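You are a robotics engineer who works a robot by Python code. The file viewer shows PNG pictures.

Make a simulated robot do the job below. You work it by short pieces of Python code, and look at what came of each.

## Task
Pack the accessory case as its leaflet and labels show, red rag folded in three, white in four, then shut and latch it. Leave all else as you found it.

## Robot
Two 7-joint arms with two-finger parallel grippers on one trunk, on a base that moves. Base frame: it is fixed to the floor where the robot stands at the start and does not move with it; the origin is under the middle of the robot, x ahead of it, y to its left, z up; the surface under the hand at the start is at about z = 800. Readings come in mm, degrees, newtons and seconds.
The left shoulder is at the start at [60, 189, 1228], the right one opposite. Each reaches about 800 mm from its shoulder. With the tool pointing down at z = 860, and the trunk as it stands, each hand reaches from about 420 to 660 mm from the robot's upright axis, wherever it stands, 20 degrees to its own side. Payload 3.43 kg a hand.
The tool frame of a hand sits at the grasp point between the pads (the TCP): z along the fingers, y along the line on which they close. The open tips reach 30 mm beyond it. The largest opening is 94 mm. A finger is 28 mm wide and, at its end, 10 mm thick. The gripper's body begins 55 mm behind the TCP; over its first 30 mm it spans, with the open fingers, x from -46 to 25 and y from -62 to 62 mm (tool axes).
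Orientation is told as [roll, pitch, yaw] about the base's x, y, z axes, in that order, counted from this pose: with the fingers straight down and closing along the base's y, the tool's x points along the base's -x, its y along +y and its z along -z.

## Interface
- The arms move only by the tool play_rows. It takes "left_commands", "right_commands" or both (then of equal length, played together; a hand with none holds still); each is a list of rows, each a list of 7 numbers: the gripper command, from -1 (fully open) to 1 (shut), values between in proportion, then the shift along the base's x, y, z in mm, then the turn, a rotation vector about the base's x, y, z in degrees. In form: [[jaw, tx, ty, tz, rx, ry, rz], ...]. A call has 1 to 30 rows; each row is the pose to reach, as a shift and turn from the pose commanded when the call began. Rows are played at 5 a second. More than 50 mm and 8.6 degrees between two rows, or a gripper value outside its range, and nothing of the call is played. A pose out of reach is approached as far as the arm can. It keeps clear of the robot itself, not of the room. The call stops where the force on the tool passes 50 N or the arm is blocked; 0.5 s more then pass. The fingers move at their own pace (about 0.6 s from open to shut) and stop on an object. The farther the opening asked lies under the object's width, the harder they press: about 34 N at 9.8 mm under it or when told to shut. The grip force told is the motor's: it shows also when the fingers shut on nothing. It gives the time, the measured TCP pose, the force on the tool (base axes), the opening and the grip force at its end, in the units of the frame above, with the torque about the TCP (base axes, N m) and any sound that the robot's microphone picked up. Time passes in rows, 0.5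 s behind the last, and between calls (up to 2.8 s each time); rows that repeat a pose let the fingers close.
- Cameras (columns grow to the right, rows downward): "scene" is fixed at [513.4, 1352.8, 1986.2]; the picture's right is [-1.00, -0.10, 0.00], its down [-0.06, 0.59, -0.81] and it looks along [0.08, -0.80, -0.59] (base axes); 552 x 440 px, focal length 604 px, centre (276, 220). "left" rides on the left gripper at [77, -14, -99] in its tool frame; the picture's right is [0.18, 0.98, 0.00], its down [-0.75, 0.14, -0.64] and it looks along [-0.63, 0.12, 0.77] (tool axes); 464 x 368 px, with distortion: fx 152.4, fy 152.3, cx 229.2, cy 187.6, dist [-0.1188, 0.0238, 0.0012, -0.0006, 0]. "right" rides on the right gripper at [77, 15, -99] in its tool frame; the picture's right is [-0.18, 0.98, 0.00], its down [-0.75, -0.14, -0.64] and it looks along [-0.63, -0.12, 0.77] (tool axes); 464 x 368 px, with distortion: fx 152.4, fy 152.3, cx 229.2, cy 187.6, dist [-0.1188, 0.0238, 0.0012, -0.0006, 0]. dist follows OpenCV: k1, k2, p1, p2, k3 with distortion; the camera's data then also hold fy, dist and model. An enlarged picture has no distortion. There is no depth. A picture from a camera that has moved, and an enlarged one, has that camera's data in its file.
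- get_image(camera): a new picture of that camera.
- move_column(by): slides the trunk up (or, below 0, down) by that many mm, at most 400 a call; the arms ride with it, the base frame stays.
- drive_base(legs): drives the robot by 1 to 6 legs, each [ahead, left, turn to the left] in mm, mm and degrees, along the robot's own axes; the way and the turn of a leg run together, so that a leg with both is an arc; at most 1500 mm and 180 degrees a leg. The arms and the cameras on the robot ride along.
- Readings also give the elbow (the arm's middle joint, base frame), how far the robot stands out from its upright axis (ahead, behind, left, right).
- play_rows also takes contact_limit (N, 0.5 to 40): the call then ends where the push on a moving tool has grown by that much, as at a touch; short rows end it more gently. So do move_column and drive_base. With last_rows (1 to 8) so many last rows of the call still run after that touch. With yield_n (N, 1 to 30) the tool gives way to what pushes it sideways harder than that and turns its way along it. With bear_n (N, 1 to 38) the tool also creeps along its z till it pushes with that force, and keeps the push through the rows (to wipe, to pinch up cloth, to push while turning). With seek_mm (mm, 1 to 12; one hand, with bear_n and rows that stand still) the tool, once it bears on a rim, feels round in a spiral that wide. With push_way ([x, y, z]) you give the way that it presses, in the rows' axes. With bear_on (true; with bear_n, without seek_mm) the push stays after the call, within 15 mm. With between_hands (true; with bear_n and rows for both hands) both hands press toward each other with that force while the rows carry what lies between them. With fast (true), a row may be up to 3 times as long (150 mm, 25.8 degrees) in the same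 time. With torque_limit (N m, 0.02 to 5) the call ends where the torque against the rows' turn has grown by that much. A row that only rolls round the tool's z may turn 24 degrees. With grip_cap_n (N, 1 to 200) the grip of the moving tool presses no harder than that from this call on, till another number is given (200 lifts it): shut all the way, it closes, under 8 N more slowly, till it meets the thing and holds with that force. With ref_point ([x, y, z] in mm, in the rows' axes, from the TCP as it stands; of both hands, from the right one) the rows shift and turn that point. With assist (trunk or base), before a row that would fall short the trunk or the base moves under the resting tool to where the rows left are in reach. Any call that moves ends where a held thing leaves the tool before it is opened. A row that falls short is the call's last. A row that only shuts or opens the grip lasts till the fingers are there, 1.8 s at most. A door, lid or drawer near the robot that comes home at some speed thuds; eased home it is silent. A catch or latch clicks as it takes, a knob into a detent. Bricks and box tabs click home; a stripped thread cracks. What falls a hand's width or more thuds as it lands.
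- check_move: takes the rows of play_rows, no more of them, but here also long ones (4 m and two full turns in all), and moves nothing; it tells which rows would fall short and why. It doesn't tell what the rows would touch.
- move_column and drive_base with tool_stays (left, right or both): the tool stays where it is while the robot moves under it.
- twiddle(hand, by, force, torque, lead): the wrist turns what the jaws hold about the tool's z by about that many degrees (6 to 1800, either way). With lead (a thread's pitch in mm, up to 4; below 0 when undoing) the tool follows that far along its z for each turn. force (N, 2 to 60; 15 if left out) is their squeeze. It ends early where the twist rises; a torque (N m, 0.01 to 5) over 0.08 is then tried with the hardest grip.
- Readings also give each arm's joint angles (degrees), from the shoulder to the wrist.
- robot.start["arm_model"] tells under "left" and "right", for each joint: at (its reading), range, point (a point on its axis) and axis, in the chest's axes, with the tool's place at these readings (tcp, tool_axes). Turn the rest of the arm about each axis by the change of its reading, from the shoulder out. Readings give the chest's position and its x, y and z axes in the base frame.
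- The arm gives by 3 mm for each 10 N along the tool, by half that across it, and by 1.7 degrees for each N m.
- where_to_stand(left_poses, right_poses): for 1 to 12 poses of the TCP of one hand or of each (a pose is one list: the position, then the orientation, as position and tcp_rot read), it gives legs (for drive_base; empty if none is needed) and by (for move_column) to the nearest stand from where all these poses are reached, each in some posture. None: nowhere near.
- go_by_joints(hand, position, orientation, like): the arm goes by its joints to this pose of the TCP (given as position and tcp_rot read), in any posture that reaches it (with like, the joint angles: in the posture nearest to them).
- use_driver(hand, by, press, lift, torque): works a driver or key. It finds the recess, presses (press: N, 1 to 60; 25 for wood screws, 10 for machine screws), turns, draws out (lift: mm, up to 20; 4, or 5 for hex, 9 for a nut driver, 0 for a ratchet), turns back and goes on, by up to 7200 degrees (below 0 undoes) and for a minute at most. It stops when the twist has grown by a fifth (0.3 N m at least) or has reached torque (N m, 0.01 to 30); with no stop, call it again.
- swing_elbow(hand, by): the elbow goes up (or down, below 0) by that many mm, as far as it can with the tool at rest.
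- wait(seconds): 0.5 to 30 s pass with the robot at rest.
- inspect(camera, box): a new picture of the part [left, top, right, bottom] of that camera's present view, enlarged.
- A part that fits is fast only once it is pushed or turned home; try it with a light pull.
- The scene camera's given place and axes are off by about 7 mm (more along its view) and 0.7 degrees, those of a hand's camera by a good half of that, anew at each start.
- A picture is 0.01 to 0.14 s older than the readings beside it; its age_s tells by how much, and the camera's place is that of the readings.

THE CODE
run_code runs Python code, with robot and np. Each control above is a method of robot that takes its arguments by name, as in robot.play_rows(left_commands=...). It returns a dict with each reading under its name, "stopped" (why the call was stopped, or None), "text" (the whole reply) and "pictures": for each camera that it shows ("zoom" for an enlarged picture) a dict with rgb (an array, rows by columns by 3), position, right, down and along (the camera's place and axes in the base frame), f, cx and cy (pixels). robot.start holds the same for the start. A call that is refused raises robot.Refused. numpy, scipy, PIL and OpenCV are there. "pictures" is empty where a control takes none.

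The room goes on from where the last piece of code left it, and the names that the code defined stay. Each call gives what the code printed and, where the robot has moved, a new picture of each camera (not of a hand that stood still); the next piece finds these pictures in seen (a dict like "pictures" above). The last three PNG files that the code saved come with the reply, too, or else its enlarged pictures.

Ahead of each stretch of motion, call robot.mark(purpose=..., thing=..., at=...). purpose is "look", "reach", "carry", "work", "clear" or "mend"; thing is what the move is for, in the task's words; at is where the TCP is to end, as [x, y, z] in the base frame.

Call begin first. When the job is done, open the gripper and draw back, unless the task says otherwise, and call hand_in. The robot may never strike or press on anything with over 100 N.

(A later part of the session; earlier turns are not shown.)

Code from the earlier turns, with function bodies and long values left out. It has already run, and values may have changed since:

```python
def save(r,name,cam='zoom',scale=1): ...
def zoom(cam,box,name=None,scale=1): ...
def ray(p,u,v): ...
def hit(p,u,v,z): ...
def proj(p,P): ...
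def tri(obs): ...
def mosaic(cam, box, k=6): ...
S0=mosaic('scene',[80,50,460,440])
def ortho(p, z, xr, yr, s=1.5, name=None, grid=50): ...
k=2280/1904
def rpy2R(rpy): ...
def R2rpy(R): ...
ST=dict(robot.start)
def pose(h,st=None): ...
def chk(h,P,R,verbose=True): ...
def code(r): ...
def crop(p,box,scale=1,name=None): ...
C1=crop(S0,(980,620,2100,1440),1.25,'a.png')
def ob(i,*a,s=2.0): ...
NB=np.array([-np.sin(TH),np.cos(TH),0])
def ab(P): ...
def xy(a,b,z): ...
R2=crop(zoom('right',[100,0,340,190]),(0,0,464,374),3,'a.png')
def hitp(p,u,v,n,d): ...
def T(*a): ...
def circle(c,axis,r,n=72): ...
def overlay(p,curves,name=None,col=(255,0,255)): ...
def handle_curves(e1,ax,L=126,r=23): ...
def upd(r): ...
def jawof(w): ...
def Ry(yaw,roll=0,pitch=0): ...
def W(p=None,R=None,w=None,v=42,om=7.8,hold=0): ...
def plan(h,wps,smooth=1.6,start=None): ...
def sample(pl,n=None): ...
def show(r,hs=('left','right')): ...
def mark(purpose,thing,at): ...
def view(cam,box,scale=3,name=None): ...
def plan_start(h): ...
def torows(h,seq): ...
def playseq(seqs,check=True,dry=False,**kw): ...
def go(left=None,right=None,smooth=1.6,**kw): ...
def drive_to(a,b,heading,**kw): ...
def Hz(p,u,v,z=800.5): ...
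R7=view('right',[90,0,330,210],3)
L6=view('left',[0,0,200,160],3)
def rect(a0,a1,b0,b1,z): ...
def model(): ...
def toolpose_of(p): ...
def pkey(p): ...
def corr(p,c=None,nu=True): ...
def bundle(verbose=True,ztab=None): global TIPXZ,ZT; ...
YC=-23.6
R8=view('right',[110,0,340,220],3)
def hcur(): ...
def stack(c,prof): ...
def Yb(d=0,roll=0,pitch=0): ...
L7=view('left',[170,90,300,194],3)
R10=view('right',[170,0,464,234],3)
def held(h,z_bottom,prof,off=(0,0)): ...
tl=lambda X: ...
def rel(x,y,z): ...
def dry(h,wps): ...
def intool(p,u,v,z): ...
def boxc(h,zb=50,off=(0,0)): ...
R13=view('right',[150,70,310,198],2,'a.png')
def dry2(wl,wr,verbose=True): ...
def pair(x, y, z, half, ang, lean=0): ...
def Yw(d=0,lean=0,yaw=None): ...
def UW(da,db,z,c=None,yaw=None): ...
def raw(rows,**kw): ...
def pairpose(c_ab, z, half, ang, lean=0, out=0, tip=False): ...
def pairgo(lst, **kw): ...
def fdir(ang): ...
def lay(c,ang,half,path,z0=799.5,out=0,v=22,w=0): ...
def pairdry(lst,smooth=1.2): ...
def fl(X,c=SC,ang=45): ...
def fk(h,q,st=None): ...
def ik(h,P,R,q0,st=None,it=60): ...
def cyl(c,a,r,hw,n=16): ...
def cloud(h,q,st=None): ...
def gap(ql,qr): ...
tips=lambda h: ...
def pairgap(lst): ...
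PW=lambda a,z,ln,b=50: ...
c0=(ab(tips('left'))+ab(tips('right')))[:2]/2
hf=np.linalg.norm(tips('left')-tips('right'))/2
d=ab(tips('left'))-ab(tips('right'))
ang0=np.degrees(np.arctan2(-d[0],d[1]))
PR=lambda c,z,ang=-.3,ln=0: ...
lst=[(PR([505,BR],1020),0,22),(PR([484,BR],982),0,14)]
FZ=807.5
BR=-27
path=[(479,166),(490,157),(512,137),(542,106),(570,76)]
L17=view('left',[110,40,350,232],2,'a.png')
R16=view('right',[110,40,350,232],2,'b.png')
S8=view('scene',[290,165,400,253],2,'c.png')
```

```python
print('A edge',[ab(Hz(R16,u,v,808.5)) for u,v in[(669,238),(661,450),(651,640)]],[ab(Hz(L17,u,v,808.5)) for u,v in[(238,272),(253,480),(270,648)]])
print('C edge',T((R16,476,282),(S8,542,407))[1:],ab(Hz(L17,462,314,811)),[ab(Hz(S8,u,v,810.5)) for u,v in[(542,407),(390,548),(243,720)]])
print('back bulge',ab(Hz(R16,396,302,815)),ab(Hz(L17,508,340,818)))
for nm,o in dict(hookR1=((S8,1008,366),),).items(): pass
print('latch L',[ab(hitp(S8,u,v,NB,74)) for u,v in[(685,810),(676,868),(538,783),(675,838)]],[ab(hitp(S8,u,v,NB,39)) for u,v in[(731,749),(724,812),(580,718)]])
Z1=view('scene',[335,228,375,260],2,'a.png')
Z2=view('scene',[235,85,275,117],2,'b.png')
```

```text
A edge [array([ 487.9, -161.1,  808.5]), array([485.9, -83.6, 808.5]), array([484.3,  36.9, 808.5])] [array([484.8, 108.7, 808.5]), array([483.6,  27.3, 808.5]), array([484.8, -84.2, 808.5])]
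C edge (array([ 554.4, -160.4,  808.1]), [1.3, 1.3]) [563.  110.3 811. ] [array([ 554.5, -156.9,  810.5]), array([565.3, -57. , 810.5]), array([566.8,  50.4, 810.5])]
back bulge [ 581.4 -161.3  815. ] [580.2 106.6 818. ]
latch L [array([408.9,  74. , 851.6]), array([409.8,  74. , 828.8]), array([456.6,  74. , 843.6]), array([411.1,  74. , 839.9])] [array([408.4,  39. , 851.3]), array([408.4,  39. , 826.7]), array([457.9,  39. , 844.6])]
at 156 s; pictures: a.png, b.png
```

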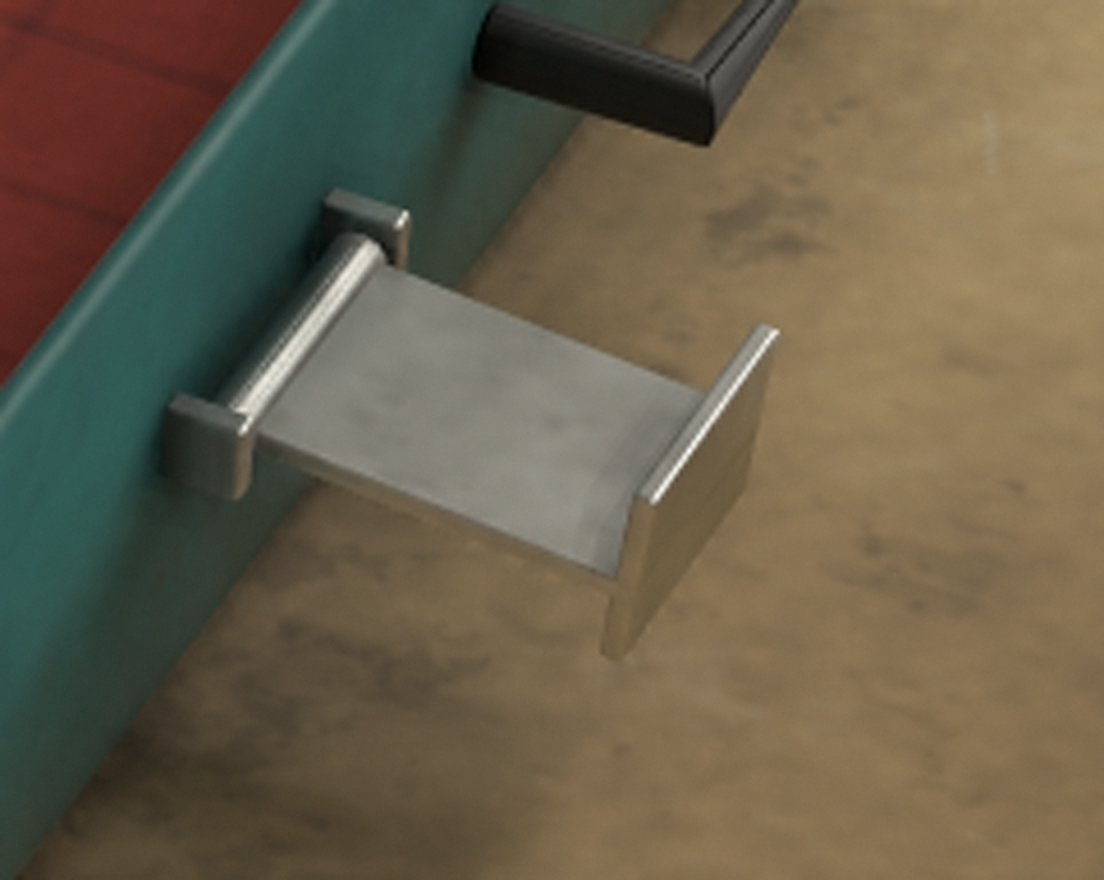

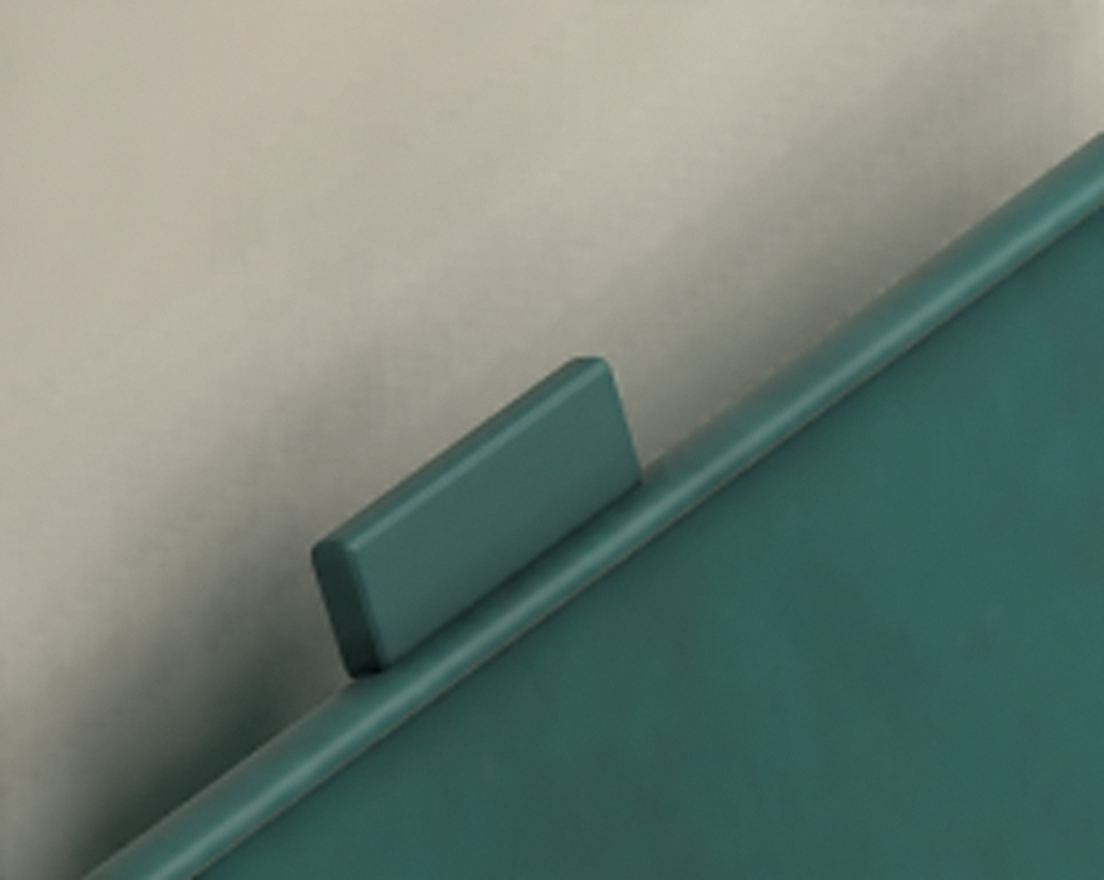

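```python
path=[(567,83),(548,78),(526,66),(508,47),(498,27),(495,12)]
r=pairgo([(PR([a,BR],FZ+h),0,15) for a,h in path],smooth=1.0)
L17=view('left',[110,40,350,232],2,'a.png');R16=view('right',[110,40,350,232],2,'b.png')
S8=view('scene',[290,165,400,253],2,'c.png')
```

```text
left ab [495.2  75.3 846.9] xyz [484.6, -126.7, 846.9] rot [-0.1, 0.0, -113.8] F [0.0, 0.6, 0.4] w 5.4 g 33.7 q [-13.4, 60.5, 11.1, 110.5, 0.1, -2.2, -76.4]
right ab [ 493.  -123.   851.1] xyz [404.1, -308.0, 851.1] rot [-0.1, 0.1, 66.4] F [0.0, -0.9, 0.2] w 6.9 g 18.2 q [-18.3, 45.2, 38.9, 90.9, -1.7, 5.0, -70.3]
t 158.4 stopped None ["left joints allow a turn about the tool's z of: [260.0, -360.0]", "right joints allow a turn about the tool's z of: [240.0, -260.0]"]
at 158 s; pictures: scene, right, left, a.png, b.png, c.png
```

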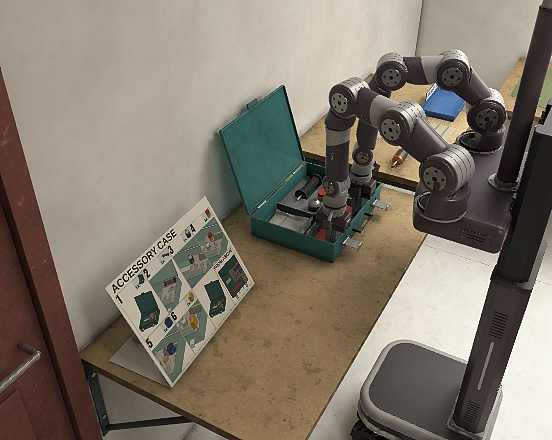

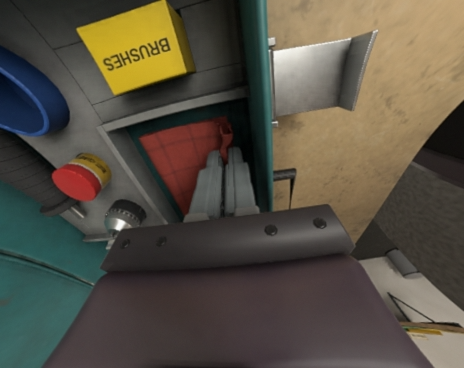

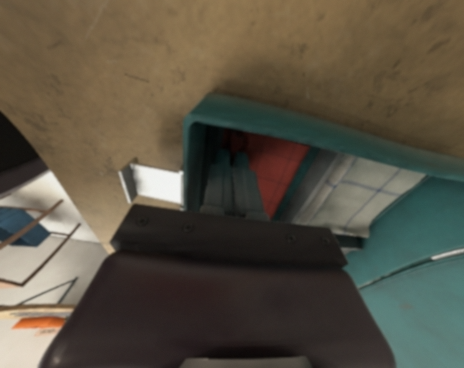

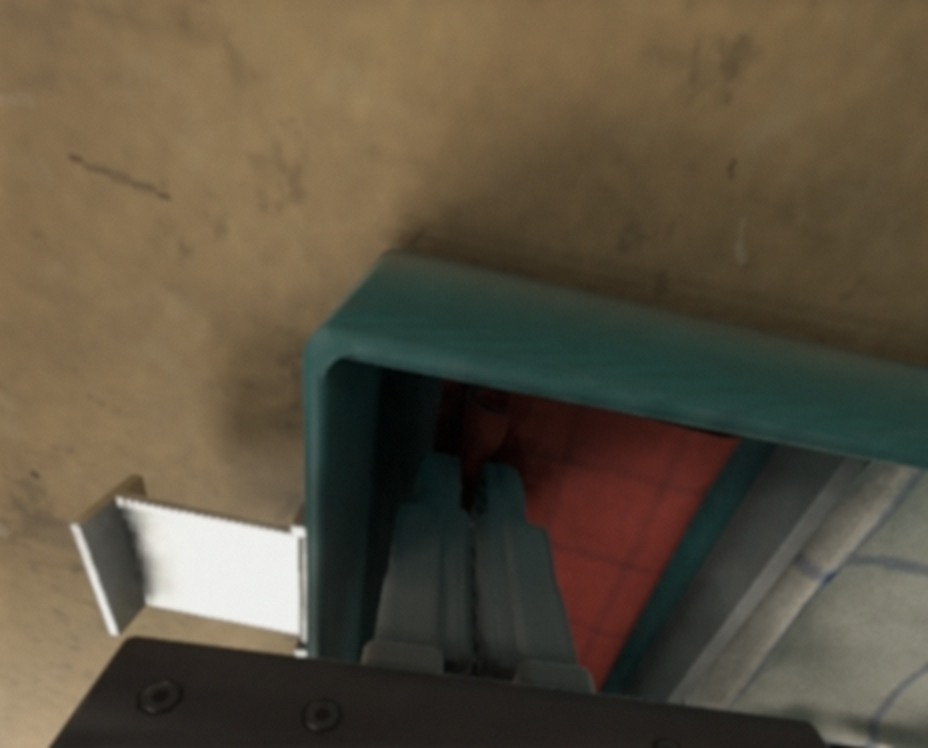

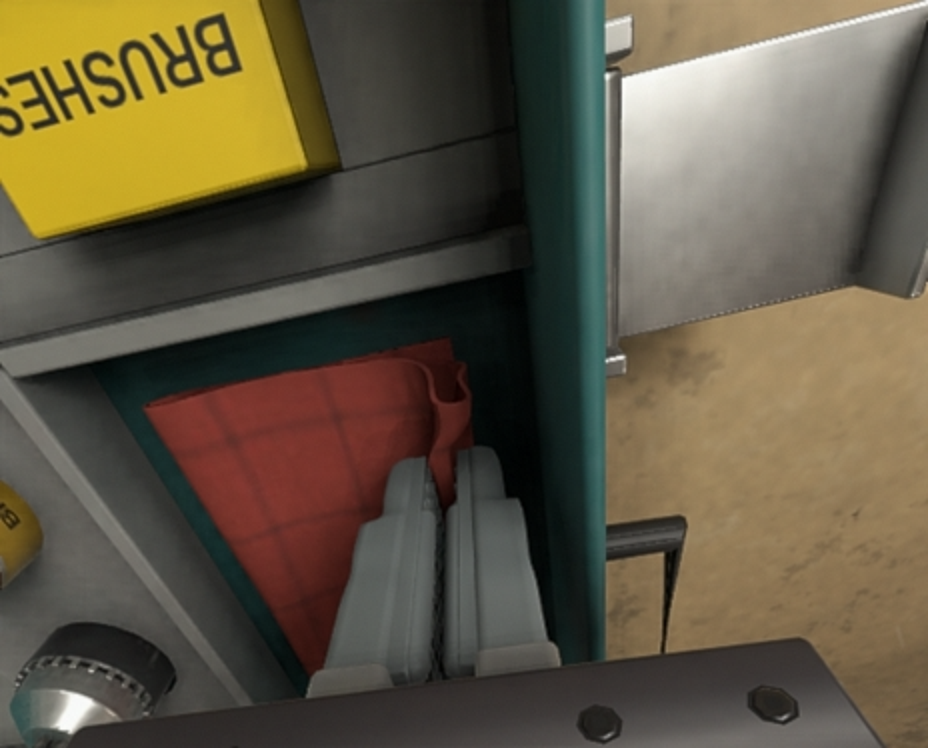

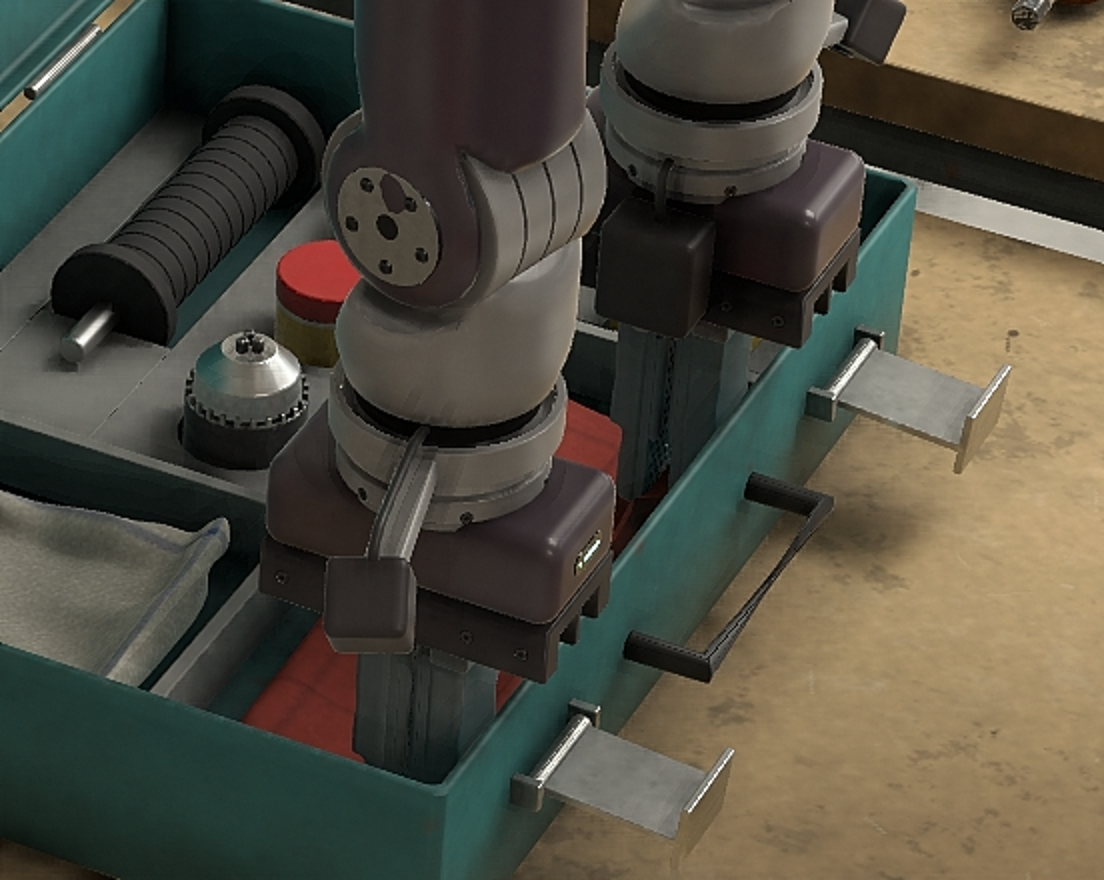

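```python
print('crease',ab(Hz(R16,145,406,813)),ab(Hz(L17,740,437,813)),'A',ab(Hz(R16,450,339,809)))
mark('clear','red rag',PR([500,BR],900)[0][0])
r=pairgo([(PR([498,BR],FZ+12),17,10)],smooth=0.3)
r=pairgo([(PR([498,BR],FZ+35),17,14),(PR([505,BR],900),17,30)],smooth=1.0)
L17=view('left',[110,40,390,264],2,'a.png');R16=view('right',[80,40,360,264],2,'b.png')
S8=view('scene',[270,165,390,261],2,'c.png')
```

```text
crease [ 568.7 -161.4  813. ] [567.3 107.  813. ] A [ 485.5 -160.9  809. ]
left ab [497.6  74.1 848.4] xyz [486.3, -128.8, 848.4] rot [-0.1, 0.0, -113.7] F [0.6, -0.5, 0.8] w 17.4 g 0.1 q [-13.5, 60.6, 10.9, 110.1, -0.2, -1.6, -76.1]
right ab [ 496.1 -123.4  851.7] xyz [406.8, -309.6, 851.7] rot [0.0, 0.1, 66.4] F [-0.9, 0.2, -0.3] w 17.0 g 0.0 q [-18.1, 45.4, 38.5, 90.5, -1.3, 5.5, -70.9]
t 159.1 stopped None ["left joints allow a turn about the tool's z of: [260.0, -360.0]", "right joints allow a turn about the tool's z of: [240.0, -260.0]"]
left ab [505.8  76.1 929.1] xyz [494.6, -130.2, 929.1] rot [-0.1, 0.0, -113.7] F [0.2, -0.8, 0.6] w 17.4 g 0.0 q [-13.0, 47.1, 8.2, 117.5, 0.1, 7.1, -76.9]
right ab [ 502.9 -123.4  930.5] xyz [413.1, -312.3, 930.5] rot [0.0, 0.1, 66.4] F [0.1, -0.3, 0.1] w 17.0 g 0.0 q [-17.7, 32.4, 35.4, 98.6, -0.5, 13.4, -72.0]
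t 160.7 stopped None ["left joints allow a turn about the tool's z of: [100.0, -250.0]", "right joints allow a turn about the tool's z of: [240.0, -100.0]"]
at 161 s; pictures: scene, right, left, a.png, b.png, c.png
```

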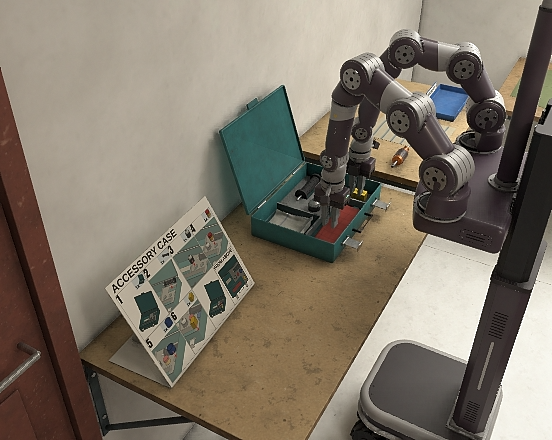

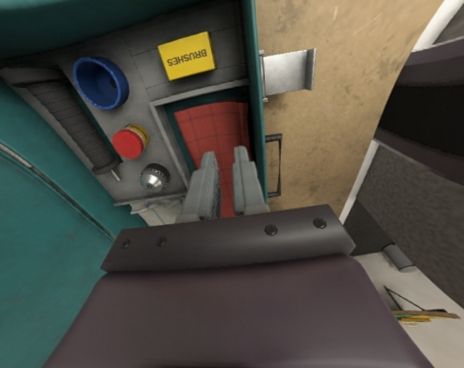

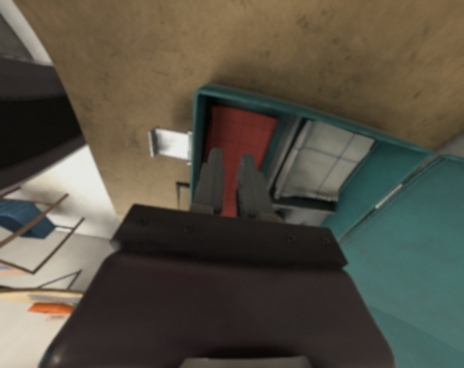

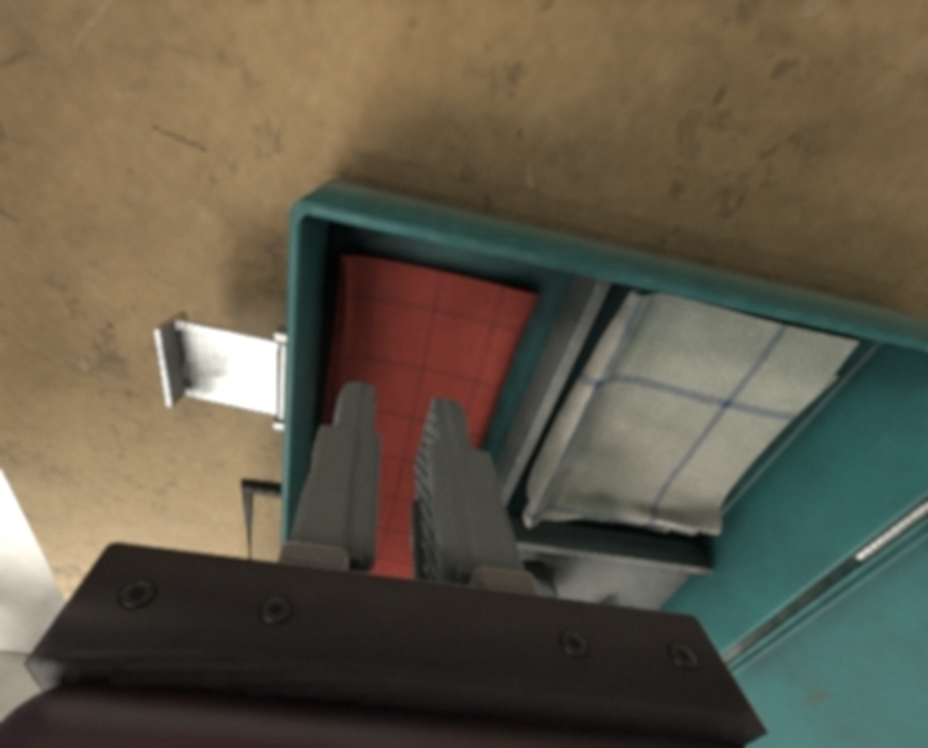

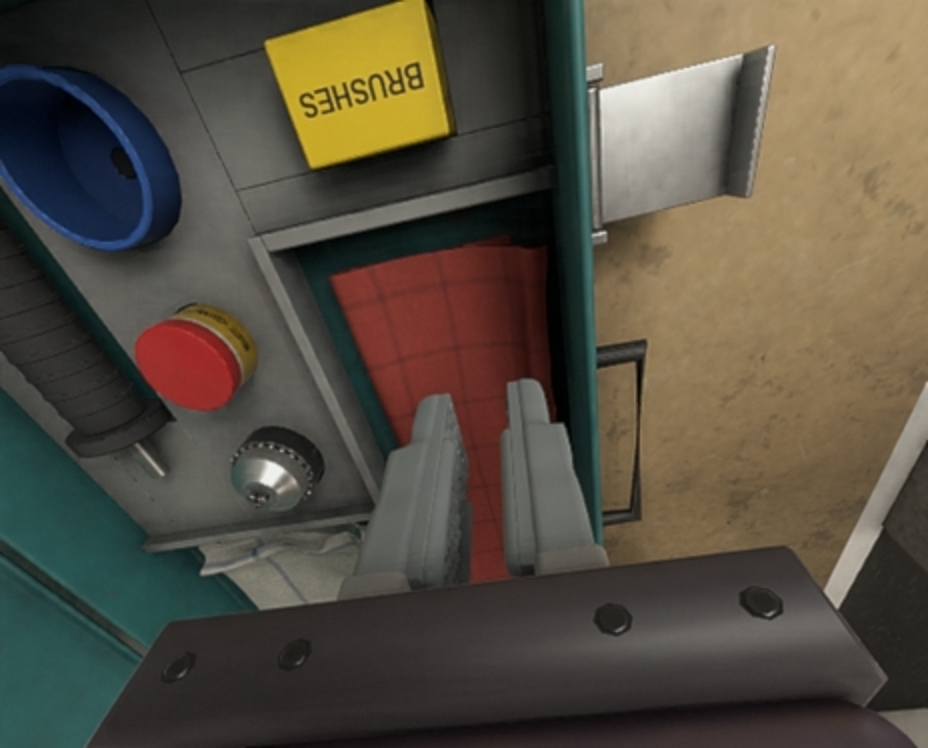

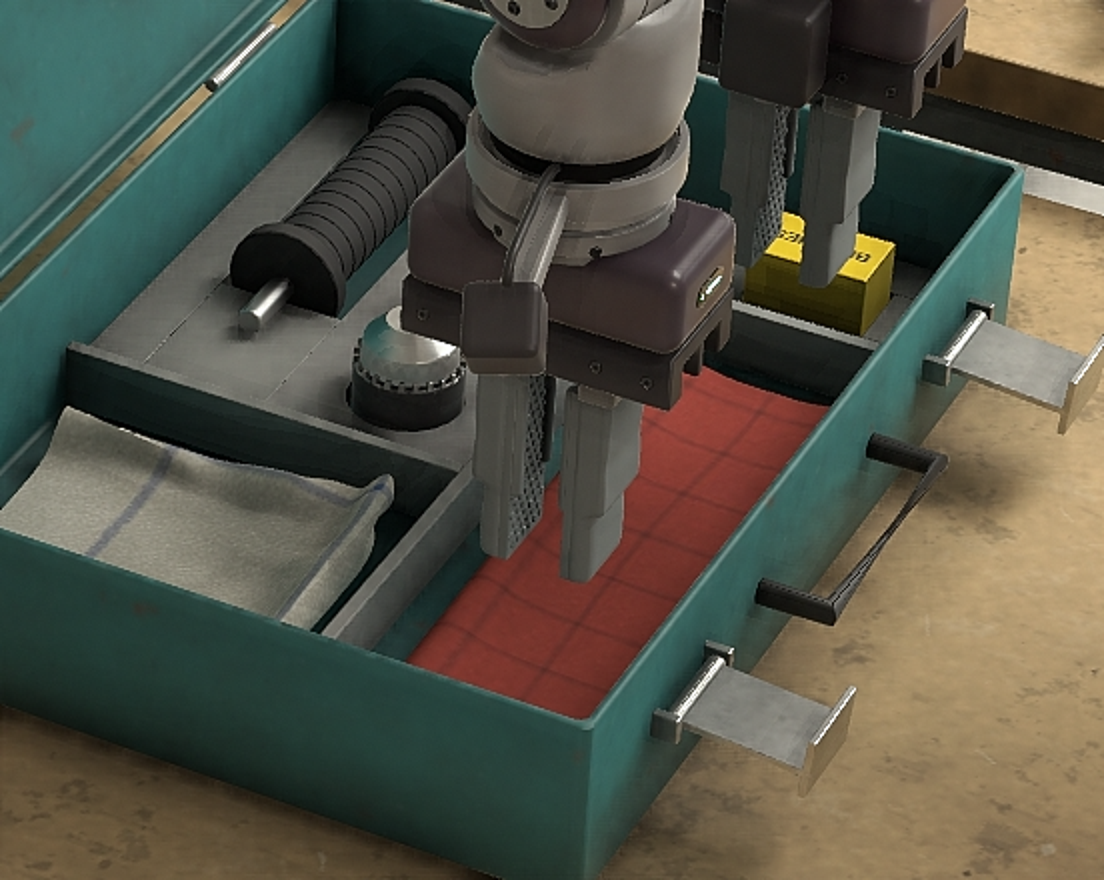

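```python
Z3=view('scene',[268,198,322,241],2,'a.png')
Z4=view('left',[262,105,392,215],3,'b.png')
Z5=view('right',[120,175,200,239],3,'c.png')
```

```text
at 161 s; pictures: a.png, b.png, c.png
```

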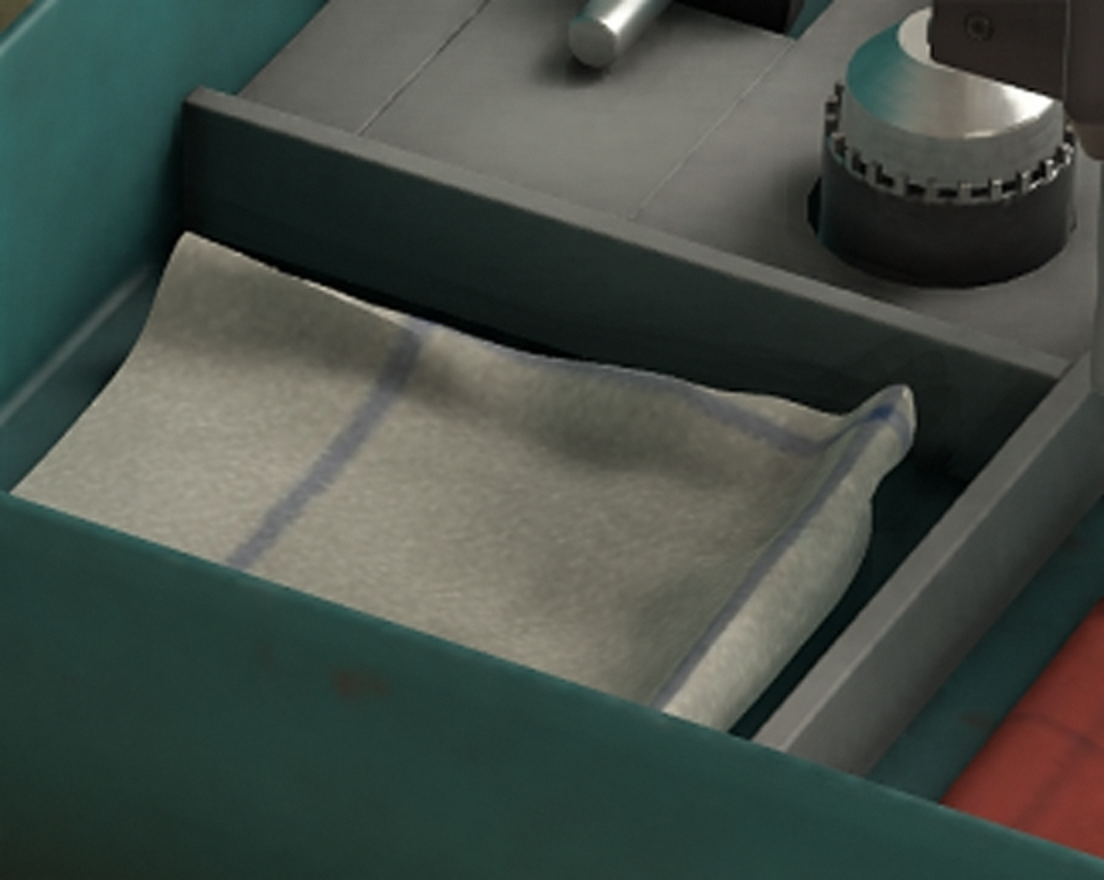

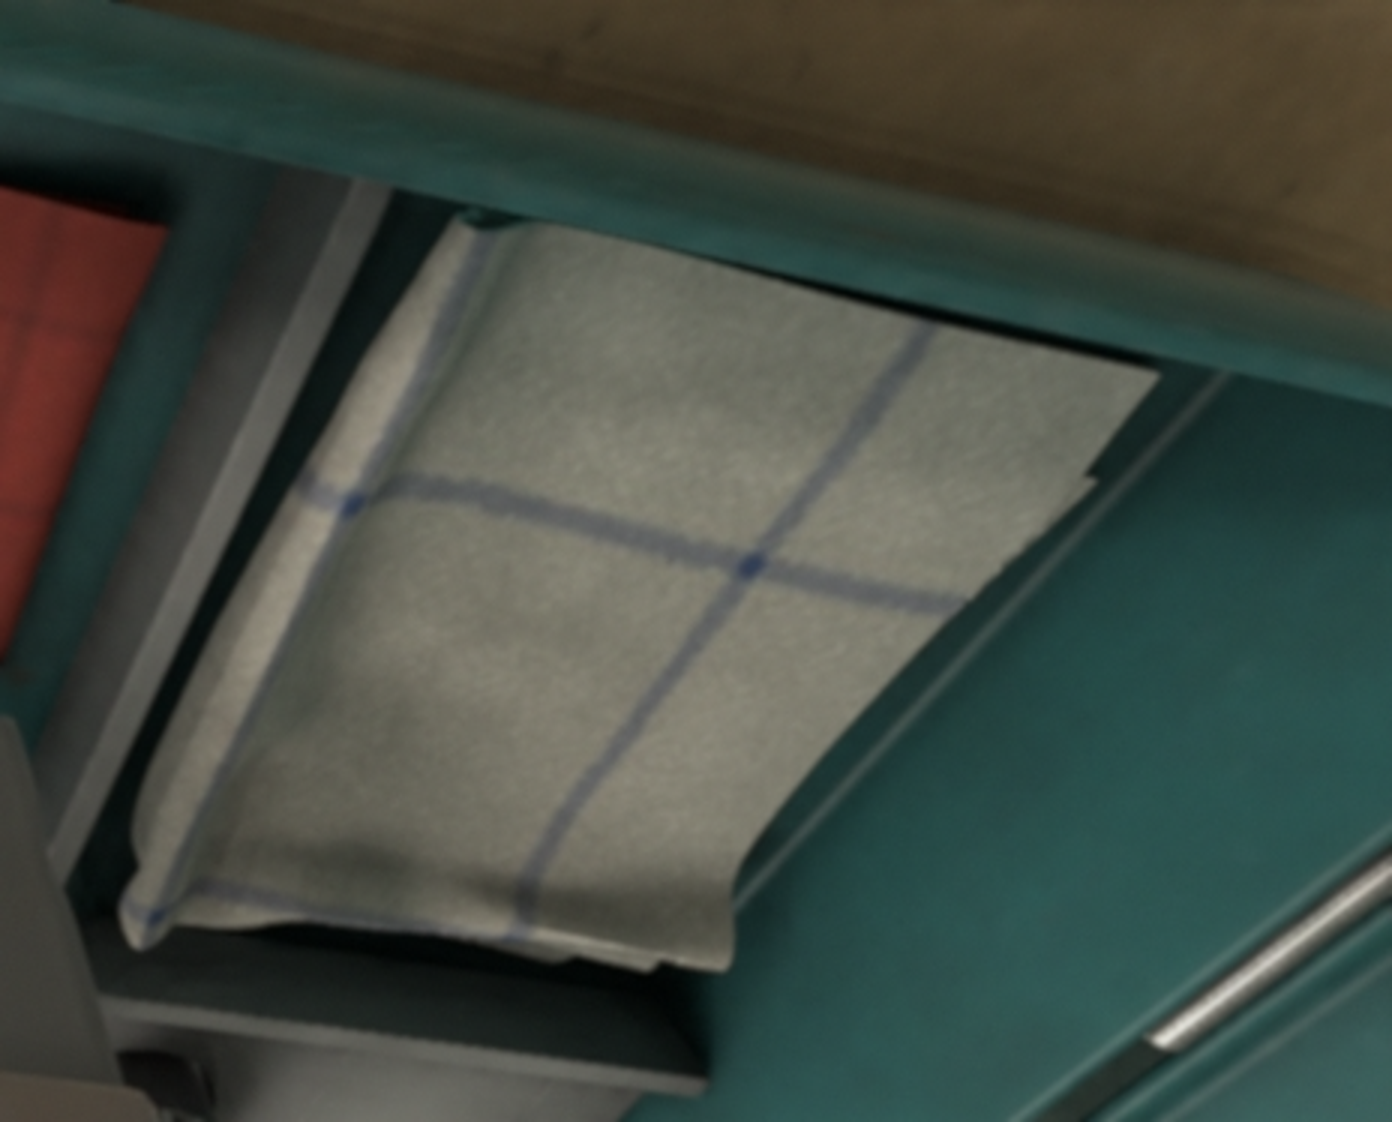

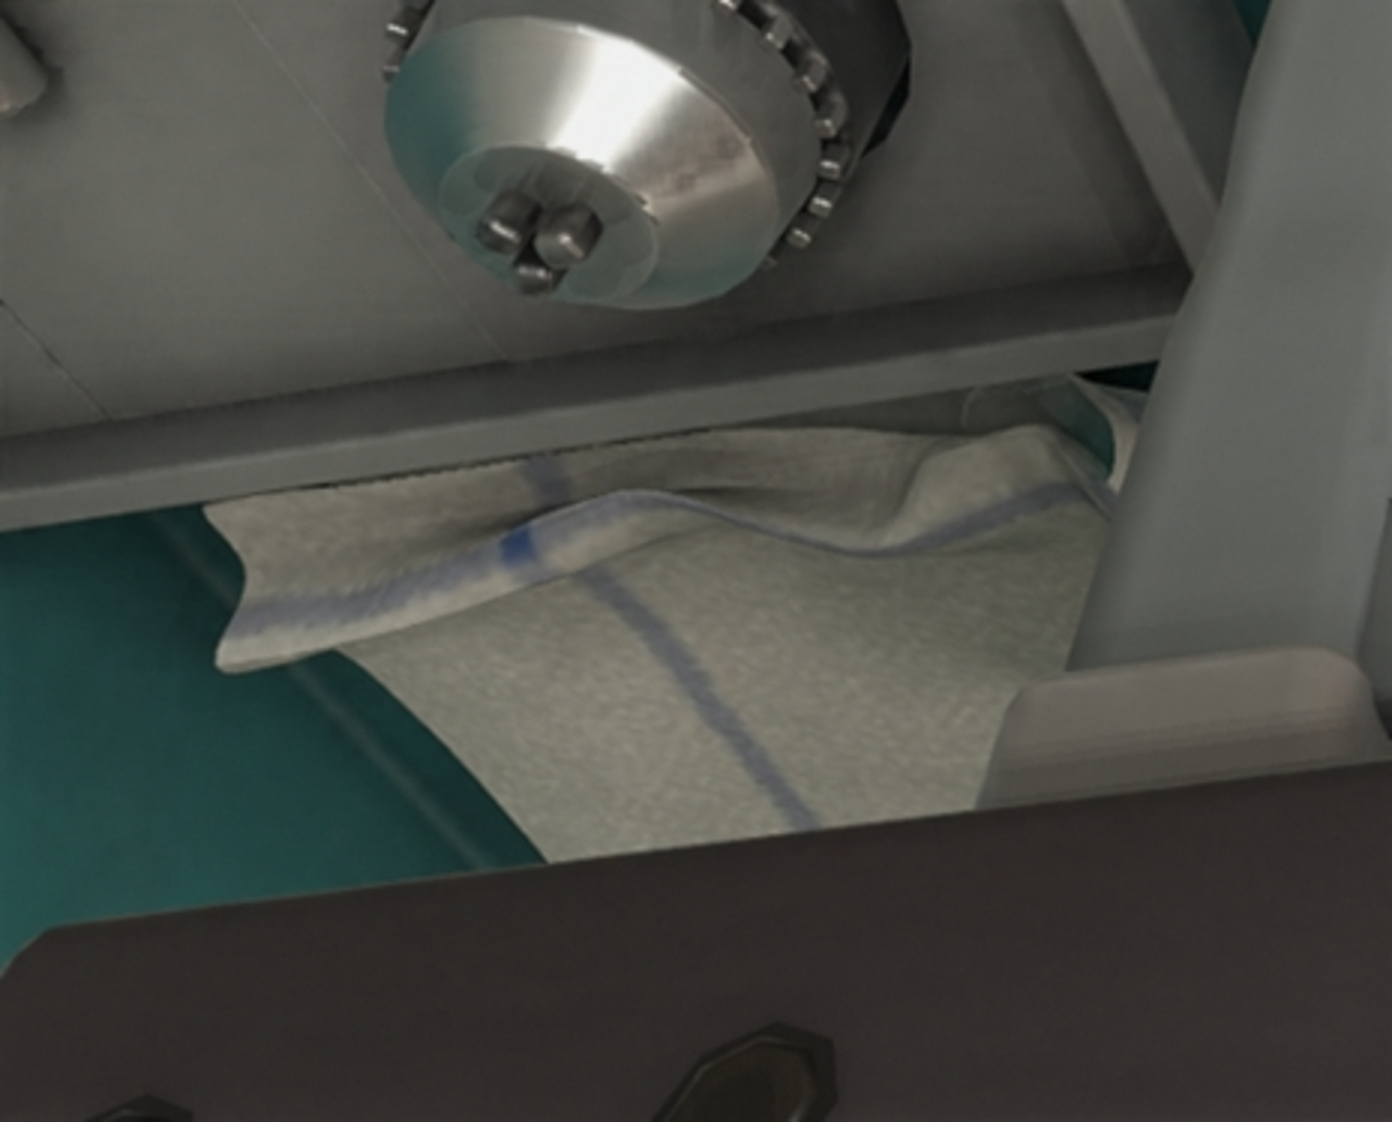

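```python
print('pin',T((C1,168,357),(L6,925,1076),(R10,950,970),(Z4,1157,1043))[1:],T((C1,110,413),(R10,1083,944))[1:],T((C1,372,157),(R7,988,818),(R8,1031,788))[1:])
print('case right',T((R13,0,0),(R13,1,1))[2] if False else '',T((R10,56,553),(R2,648,905))[1:])
for w in(56,60,64):
    print(w,[ab(hitp(Z2,u,v,NB,-66+w/2)) for u,v in[(352,545),(313,548),(385,665),(348,678)]],[ab(hitp(Z2,u,v,NB,-66-w/2)) for u,v in[(607,362),(641,483)]])
print('lid top left',ab(hitp(S0,706*k,404*k,NB,130)),'back',ab(hitp(S0,697*k,410*k,NB,130)),'bottom',ab(hitp(S0,846*k,826*k,NB,130)),ab(hitp(S0,835*k,824*k,NB,130)))
print('lid top right',ab(hitp(S0,1022*k,177*k,NB,-262)),ab(hitp(S0,1127*k,556*k,NB,-262)))
print('wall',[ab(Hz(L7,u,v,799)) for u,v in[(280,935),(930,1040)]])
print('latch R',[ab(Hz(R16,u,v,851.5)) for u,v in[(773,45),(752,196)]],[ab(Hz(R16,u,v,845)) for u,v in[(594,90),(598,228)]])
print('latch L',[ab(Hz(L17,u,v,851.5)) for u,v in[(155,328),(168,406)]])
```

```text
pin (array([755.1,  30.5, 875.3]), [0.2, 0.5, 0.7, 0.7]) (array([755.3,  80.2, 875.6]), [0.0, 0.0]) (array([ 754.8, -161.4,  873.9]), [0.7, 1.2, 0.7])
case right  (array([ 464.1, -254.7,  877.9]), [1.0, 1.0])
56 [array([ 856.9,  -38. , 1164.5]), array([ 862.1,  -38. , 1162.9]), array([ 852.9,  -38. , 1150.5]), array([ 857.9,  -38. , 1147.7])] [array([ 856.1,  -94. , 1164.7]), array([ 851.8,  -94. , 1150.4])]
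60 [array([ 855.6,  -36. , 1165.6]), array([ 860.9,  -36. , 1164. ]), array([ 851.7,  -36. , 1151.6]), array([ 856.7,  -36. , 1148.8])] [array([ 857.3,  -96. , 1163.6]), array([ 853. ,  -96. , 1149.3])]
64 [array([ 854.4,  -34. , 1166.7]), array([ 859.6,  -34. , 1165.1]), array([ 850.4,  -34. , 1152.8]), array([ 855.4,  -34. , 1150. ])] [array([ 858.5,  -98. , 1162.5]), array([ 854.1,  -98. , 1148.3])]
lid top left [ 847.8  130.  1153.5] back [ 854.4  130.  1147.8] bottom [759.5 130.  879.7] [767.6 130.  878.4]
lid top right [ 848.6 -262.  1146.2] [ 759.3 -262.   874.2]
wall [array([882.1, 198.9, 799. ]), array([883.3, 310.5, 799. ])]
latch R [array([ 405.7, -199.6,  851.5]), array([ 404.9, -164. ,  851.5])] [array([ 454.2, -200.1,  845. ]), array([ 454.3, -163.4,  845. ])]
latch L [array([407.2,  75.1, 851.5]), array([407.1,  39.9, 851.5])]
at 161 s; pictures: none, as the robot has not moved
```

```python
HG=np.array([755.,875.])
def lid2w(P,phi):
    P=np.atleast_2d(P); c,s=np.cos(np.radians(phi)),np.sin(np.radians(phi))
    return HG+np.outer(P[:,0],[-c,s])+np.outer(P[:,1],[s,c])
def poly(v,step=.7):
    v=np.array(v,float); return np.concatenate([np.linspace(a,b,max(2,int(np.linalg.norm(b-a)/step))) for a,b in zip(v,np.roll(v,-1,0))])
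LID=poly([(220,7),(288,7),(288,0),(291.5,0),(291.5,3.7),(307,3.7),(307,9.7),(291.5,10),(220,10)])
def uv(psi): 
    c,s=np.cos(np.radians(psi)),np.sin(np.radians(psi)); return np.array([c,-s]),np.array([s,c])
def coll(c,psi,w,P):
    u,v=uv(psi); x=(P-c)@u; y=np.abs((P-c)@v)
    return bool((((x<0)&(y>w/2)&(y<w/2+11))|((x<-22)&(y>w/2-1)&(y<w/2+15))|((x<-85)&(y<62)&(x>-140))).any())
def play(c,psi,w,phi):
    if coll(c,psi,w,lid2w(LID,phi)): return None
    lo=hi=phi
    while lo>phi-15 and not coll(c,psi,w,lid2w(LID,lo-.1)): lo-=.1
    while hi<phi+15 and not coll(c,psi,w,lid2w(LID,hi+.1)): hi+=.1
    return round(lo,1),round(hi,1)
WO=42
def upper(phi,psi,d,e): u,v=uv(psi); return lid2w([307,9.7],phi)[0]+d*u+(e-WO/2)*v
def lower(phi,psi,d,e): u,v=uv(psi); return lid2w([307,3.7],phi)[0]+d*u+(WO/2-e)*v
PH0=108.7
KEY=[(PH0,52,upper(PH0,52,8,3)),(104,52,upper(104,52,13,.3)),(97,52,upper(97,52,18,.3)),(90,52,upper(90,52,22,1)),(80,52,upper(80,52,26,4)),(70,52,upper(70,52,27,9)),(60,52,lower(60,52,28,14)),(50,52,lower(50,52,28,10)),(40,53,lower(40,53,28,6)),(30,54,lower(30,54,26,3)),(20,55,lower(20,55,22,1)),(12,56,lower(12,56,18,.3)),(5,56,lower(5,56,15,.3)),(0,56,lower(0,56,14,.3))]
for phi,psi,c in KEY:
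    u,v=uv(psi); rad=np.array([-np.cos(np.radians(phi)),np.sin(np.radians(phi))]); pl_=play(c,psi,WO,phi)
    mid=phi if pl_ is None else np.mean(pl_)
    print(phi,psi,c,pl_,'out4',play(c+4*rad,psi,WO,mid),'in3',play(c-3*rad,psi,WO,mid),'far corner',c+(WO/2+11)*v,'low tip',c-WO/2*v)
BT=-66
def cagepose(c,psi,dz=0):
    R=Yw(90,90-psi,YC); return xy(c[0],BT,c[1]+dz)-R[:,2]*30,R
for dz in(0,-100):
    u,v=uv(52)
    wp=[W(*cagepose(np.array([640,1080]),65,dz)),W(*cagepose(KEY[0][2]-70*u,52,dz))]+[W(*cagepose(c,psi,dz)) for _,psi,c in KEY]
    print(dz,dry('right',wp))
```

```text
108.7 52 [ 853.4 1145.3] (106.1, 109.7) out4 (np.float64(106.2), np.float64(123.0)) in3 (np.float64(106.1), np.float64(108.8)) far corner [ 878.6 1165. ] low tip [ 836.8 1132.4]
104 52 [ 830.4 1147.5] (101.3, 104) out4 (np.float64(101.4), np.float64(105.0)) in3 (np.float64(101.3), np.float64(103.3)) far corner [ 855.6 1167.2] low tip [ 813.8 1134.6]
97 52 [ 796.8 1151.6] (94.0, 97) out4 (np.float64(94.0), np.float64(97.8)) in3 (np.float64(94.0), np.float64(96.2)) far corner [ 822.  1171.3] low tip [ 780.3 1138.7]
90 52 [ 762.5 1152.4] (86.5, 90.2) out4 (np.float64(86.6), np.float64(90.7)) in3 (np.float64(86.5), np.float64(89.5)) far corner [ 787.7 1172.1] low tip [ 745.9 1139.4]
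80 52 [ 713.9 1148.1] (76.0, 80.6) out4 (np.float64(76.1), np.float64(81.2)) in3 (np.float64(75.9), np.float64(80.3)) far corner [ 739.1 1167.8] low tip [ 697.3 1135.1]
70 52 [ 666.3 1138.1] (66.3, 71.5) out4 (np.float64(66.6), np.float64(72.0)) in3 (np.float64(66.2), np.float64(71.4)) far corner [ 691.5 1157.8] low tip [ 649.7 1125.2]
60 52 [ 627.5 1125. ] (58.5, 64.0) out4 (np.float64(58.6), np.float64(64.3)) in3 (np.float64(58.4), np.float64(63.9)) far corner [ 652.7 1144.7] low tip [ 610.9 1112. ]
50 52 [ 586.4 1097.3] (48.7, 54.6) out4 (np.float64(48.6), np.float64(54.6)) in3 (np.float64(48.7), np.float64(54.7)) far corner [ 611.6 1117. ] low tip [ 569.9 1084.3]
40 53 [ 551.  1061.8] (39.1, 44.7) out4 (np.float64(38.9), np.float64(44.6)) in3 (np.float64(39.2), np.float64(44.7)) far corner [ 576.6 1081.1] low tip [ 534.3 1049.2]
30 54 [ 520.8 1021.2] (29.6, 34.0) out4 (np.float64(29.1), np.float64(33.9)) in3 (np.float64(29.9), np.float64(34.0)) far corner [ 546.7 1040.1] low tip [ 503.8 1008.9]
20 55 [496.8 976.9] (19.8, 23.1) out4 (np.float64(19.3), np.float64(23.2)) in3 (np.float64(20.4), np.float64(23.3)) far corner [523.  995.3] low tip [479.6 964.9]
12 56 [482.7 939.1] (12, 14.4) out4 (np.float64(11.3), np.float64(14.4)) in3 (np.float64(12.8), np.float64(14.5)) far corner [509.2 957. ] low tip [465.3 927.4]
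5 56 [475.  904.6] (5, 6.8) out4 (np.float64(4.0), np.float64(6.7)) in3 (np.float64(5.6), np.float64(6.8)) far corner [501.6 922.5] low tip [457.6 892.8]
0 56 [473.  878.7] (0, 1.2) out4 (np.float64(-1.2), np.float64(1.1)) in3 None far corner [499.5 896.6] low tip [455.6 866.9]
0 every row is in reach
-100 every row is in reach
at 161 s; pictures: scene
```

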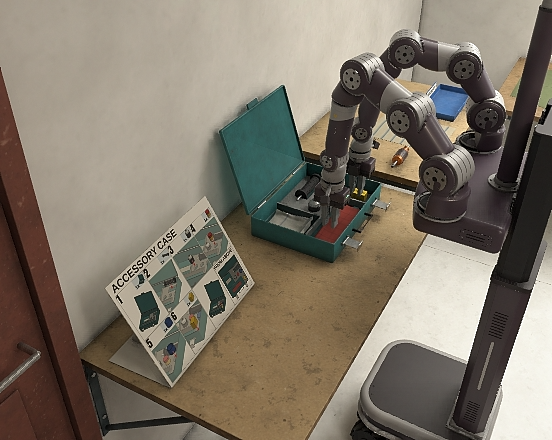

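```python
for dz,da in((0,-25),(0,-45),(-100,-25),(-100,-45)):
    wp=[W(*cagepose(np.array([640,1080]),65,dz)),W(*cagepose(KEY[0][2]-70*u,52,dz))]+[W(*cagepose(c+np.array([da*(ph<60),0]),psi,dz)) for ph,psi,c in KEY]
    print(dz,da,dry('right',wp))
for dz in(0,-100):
    q=ST['right_joint angles']
    for pp in [cagepose(np.array([570,990]),80,dz),cagepose(np.array([640,1080]),65,dz),cagepose(KEY[0][2]-60*u,52,dz)]+[cagepose(c,psi,dz) for _,psi,c in KEY]:
        q,e=ik('right',*pp,q); print(dz,q,round(e))
```

```text
0 -25 every row is in reach
0 -45 right hand would fall short: row 25, 26 (row 25: the arm would meet the robot's body; short by 30.0 mm and 0.0 degrees; the last pose is in reach with
-100 -25 every row is in reach
-100 -45 right hand would fall short: row 22, 23, 24 (row 22: the arm would meet the robot's body; short by 13.0 mm and 0.0 degrees; the last pose is in reach 
0 [-24.4  26.   28.5  94.9 -10.9  21.7 -56.2] 0
0 [-23.7  18.6  26.5  92.  -26.9  21.7 -43.4] 0
0 [-18.1  42.7   6.9  57.2 -17.7  37.7 -61.6] 0
0 [-17.   55.7   4.   46.  -16.3  38.6 -63.9] 0
0 [-17.6  47.6   8.4  54.8 -19.1  33.8 -60.1] 0
0 [-18.8  38.1  13.5  64.9 -23.6  28.9 -54.4] 0
0 [-20.1  29.8  18.1  73.4 -29.2  25.1 -47.4] 0
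0 [-22.3  18.9  25.4  83.  -39.3  21.2 -35. ] 0
0 [-24.9   8.1  35.   89.2 -51.2  19.1 -20.6] 0
0 [-27.5  -1.4  45.1  92.  -60.9  18.7  -8.4] 0
0 [-31.  -12.1  59.9  92.  -71.8  19.2   5.8] 0
0 [-34.3 -18.   70.2  92.7 -81.8  19.8  19.6] 0
0 [-37.6 -18.   76.2  94.4 -97.1  21.   39.2] 0
0 [ -40.5  -18.    86.2   90.1 -106.1   22.6   52. ] 0
0 [ -42.2  -16.4   95.    83.2 -110.3   23.4   58.5] 0
0 [ -43.5   -6.5   95.    80.  -121.7   26.7   72.5] 0
0 [ -43.8    1.4   95.    76.  -127.3   28.9   79.2] 0
-100 [-24.4  38.4  36.2  85.3 -20.3  11.6 -46.4] 0
-100 [-23.8  21.9  47.7  77.2 -44.5  13.8 -24.9] 0
-100 [-18.1  45.4  16.8  58.4 -26.2  25.1 -51.8] 0
-100 [-17.   60.5  11.1  45.9 -22.4  27.3 -56.6] 0
-100 [-17.7  52.7  16.8  53.1 -27.8  23.  -50.3] 0
-100 [-18.8  42.5  24.8  60.7 -36.7  18.9 -40. ] 0
-100 [-20.1  32.7  34.4  65.1 -47.   16.4 -28.4] 0
-100 [-22.3  18.5  50.8  66.9 -60.   15.3 -13.3] 0
-100 [-24.9   5.   67.2  66.6 -69.3  15.8  -1.6] 0
-100 [-27.6  -5.7  80.1  66.3 -75.2  16.9   6.7] 0
-100 [-31.  -15.8  95.   64.1 -81.9  18.4  16.5] 0
-100 [ -34.3  -13.3   95.    70.7 -102.5   20.1   41.6] 0
-100 [ -37.6   -6.4   95.    73.1 -118.4   23.8   62.1] 0
-100 [ -40.5    3.9   95.    71.1 -128.2   28.1   76.4] 0
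-100 [ -42.2   13.9   95.    66.1 -132.6   30.4   83.5] 0
-100 [ -43.5   23.8   95.    59.3 -135.1   32.7   87.8] 0
-100 [ -43.8   31.6   94.8   52.9 -135.9   33.6   89.3] 0
at 161 s; pictures: scene
```

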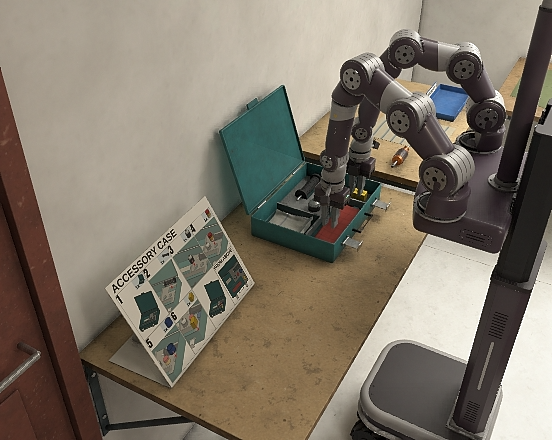

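```python
u,v=uv(52)
mark('reach','lid',cagepose(KEY[0][2],52)[0])
wl=[W(xy(495,150,950)),W(xy(415,230,940),Yb(-20),56)]
wr=[W(*cagepose(np.array([560,990]),80),WO),W(*cagepose(np.array([680,1130]),60),WO),W(*cagepose(KEY[0][2]-62*u+[-25,0],52)),W(*cagepose(KEY[0][2]-35*u,52),v=20)]
r=go(left=wl,right=wr)
R19=view('right',[140,60,320,204],3)
def lidcurves(phi):
    out=[]
    for b in(-37.5,-94.5): out.append(np.array([xy(a,b,z) for a,z in lid2w([(291.5,3.7),(307,3.7),(307,9.7),(291.5,9.7)],phi)]))
    for rn in((307,3.7),(307,9.7)): a,z=lid2w([rn],phi)[0]; out.append(np.array([xy(a,-37.5,z),xy(a,-94.5,z)]))
    for rn in((291.5,0),(291.5,10)): a,z=lid2w([rn],phi)[0]; out.append(np.array([xy(a,b,z) for b in np.linspace(-150,100,20)]))
    return out
def tipcurves(h,w):
    p,R=pose(h); return [p+np.array([[x,y,30] for x,y in[(-13,s*w/2),(13,s*w/2),(13,s*(w/2+10)),(-13,s*(w/2+10)),(-13,s*w/2)]])@R.T for s in(1,-1)]
overlay(R19,lidcurves(PH0),'a.png')
S12=view('scene',[225,65,300,125],2); overlay(S12,lidcurves(PH0)+tipcurves('right',WO),'b.png')
S13=view('scene',[240,165,400,293],2,'c.png')
```

```text
left ab [412.9 231.4 938.6] xyz [470.8, 49.2, 938.6] rot [0.1, 0.0, -43.5] F [0.7, 0.1, 0.4] w 55.8 g 0.0 q [19.0, 18.6, 46.5, 114.8, 19.0, -0.2, -57.5]
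right ab [ 812.   -63.7 1200.3] xyz [720.6, -379.7, 1200.3] rot [-37.8, 0.2, 66.5] F [0.3, 0.5, 0.0] w 42.0 g 0.0 q [-18.0, 50.1, -0.2, 56.9, -17.9, 38.0, -61.7]
t 165.3 stopped None ["left joints allow a turn about the tool's z of: [290.0, -360.0]", "right joints allow a turn about the tool's z of: [230.0, -110.0]"]
at 165 s; pictures: scene, right, left, a.png, b.png, c.png
```

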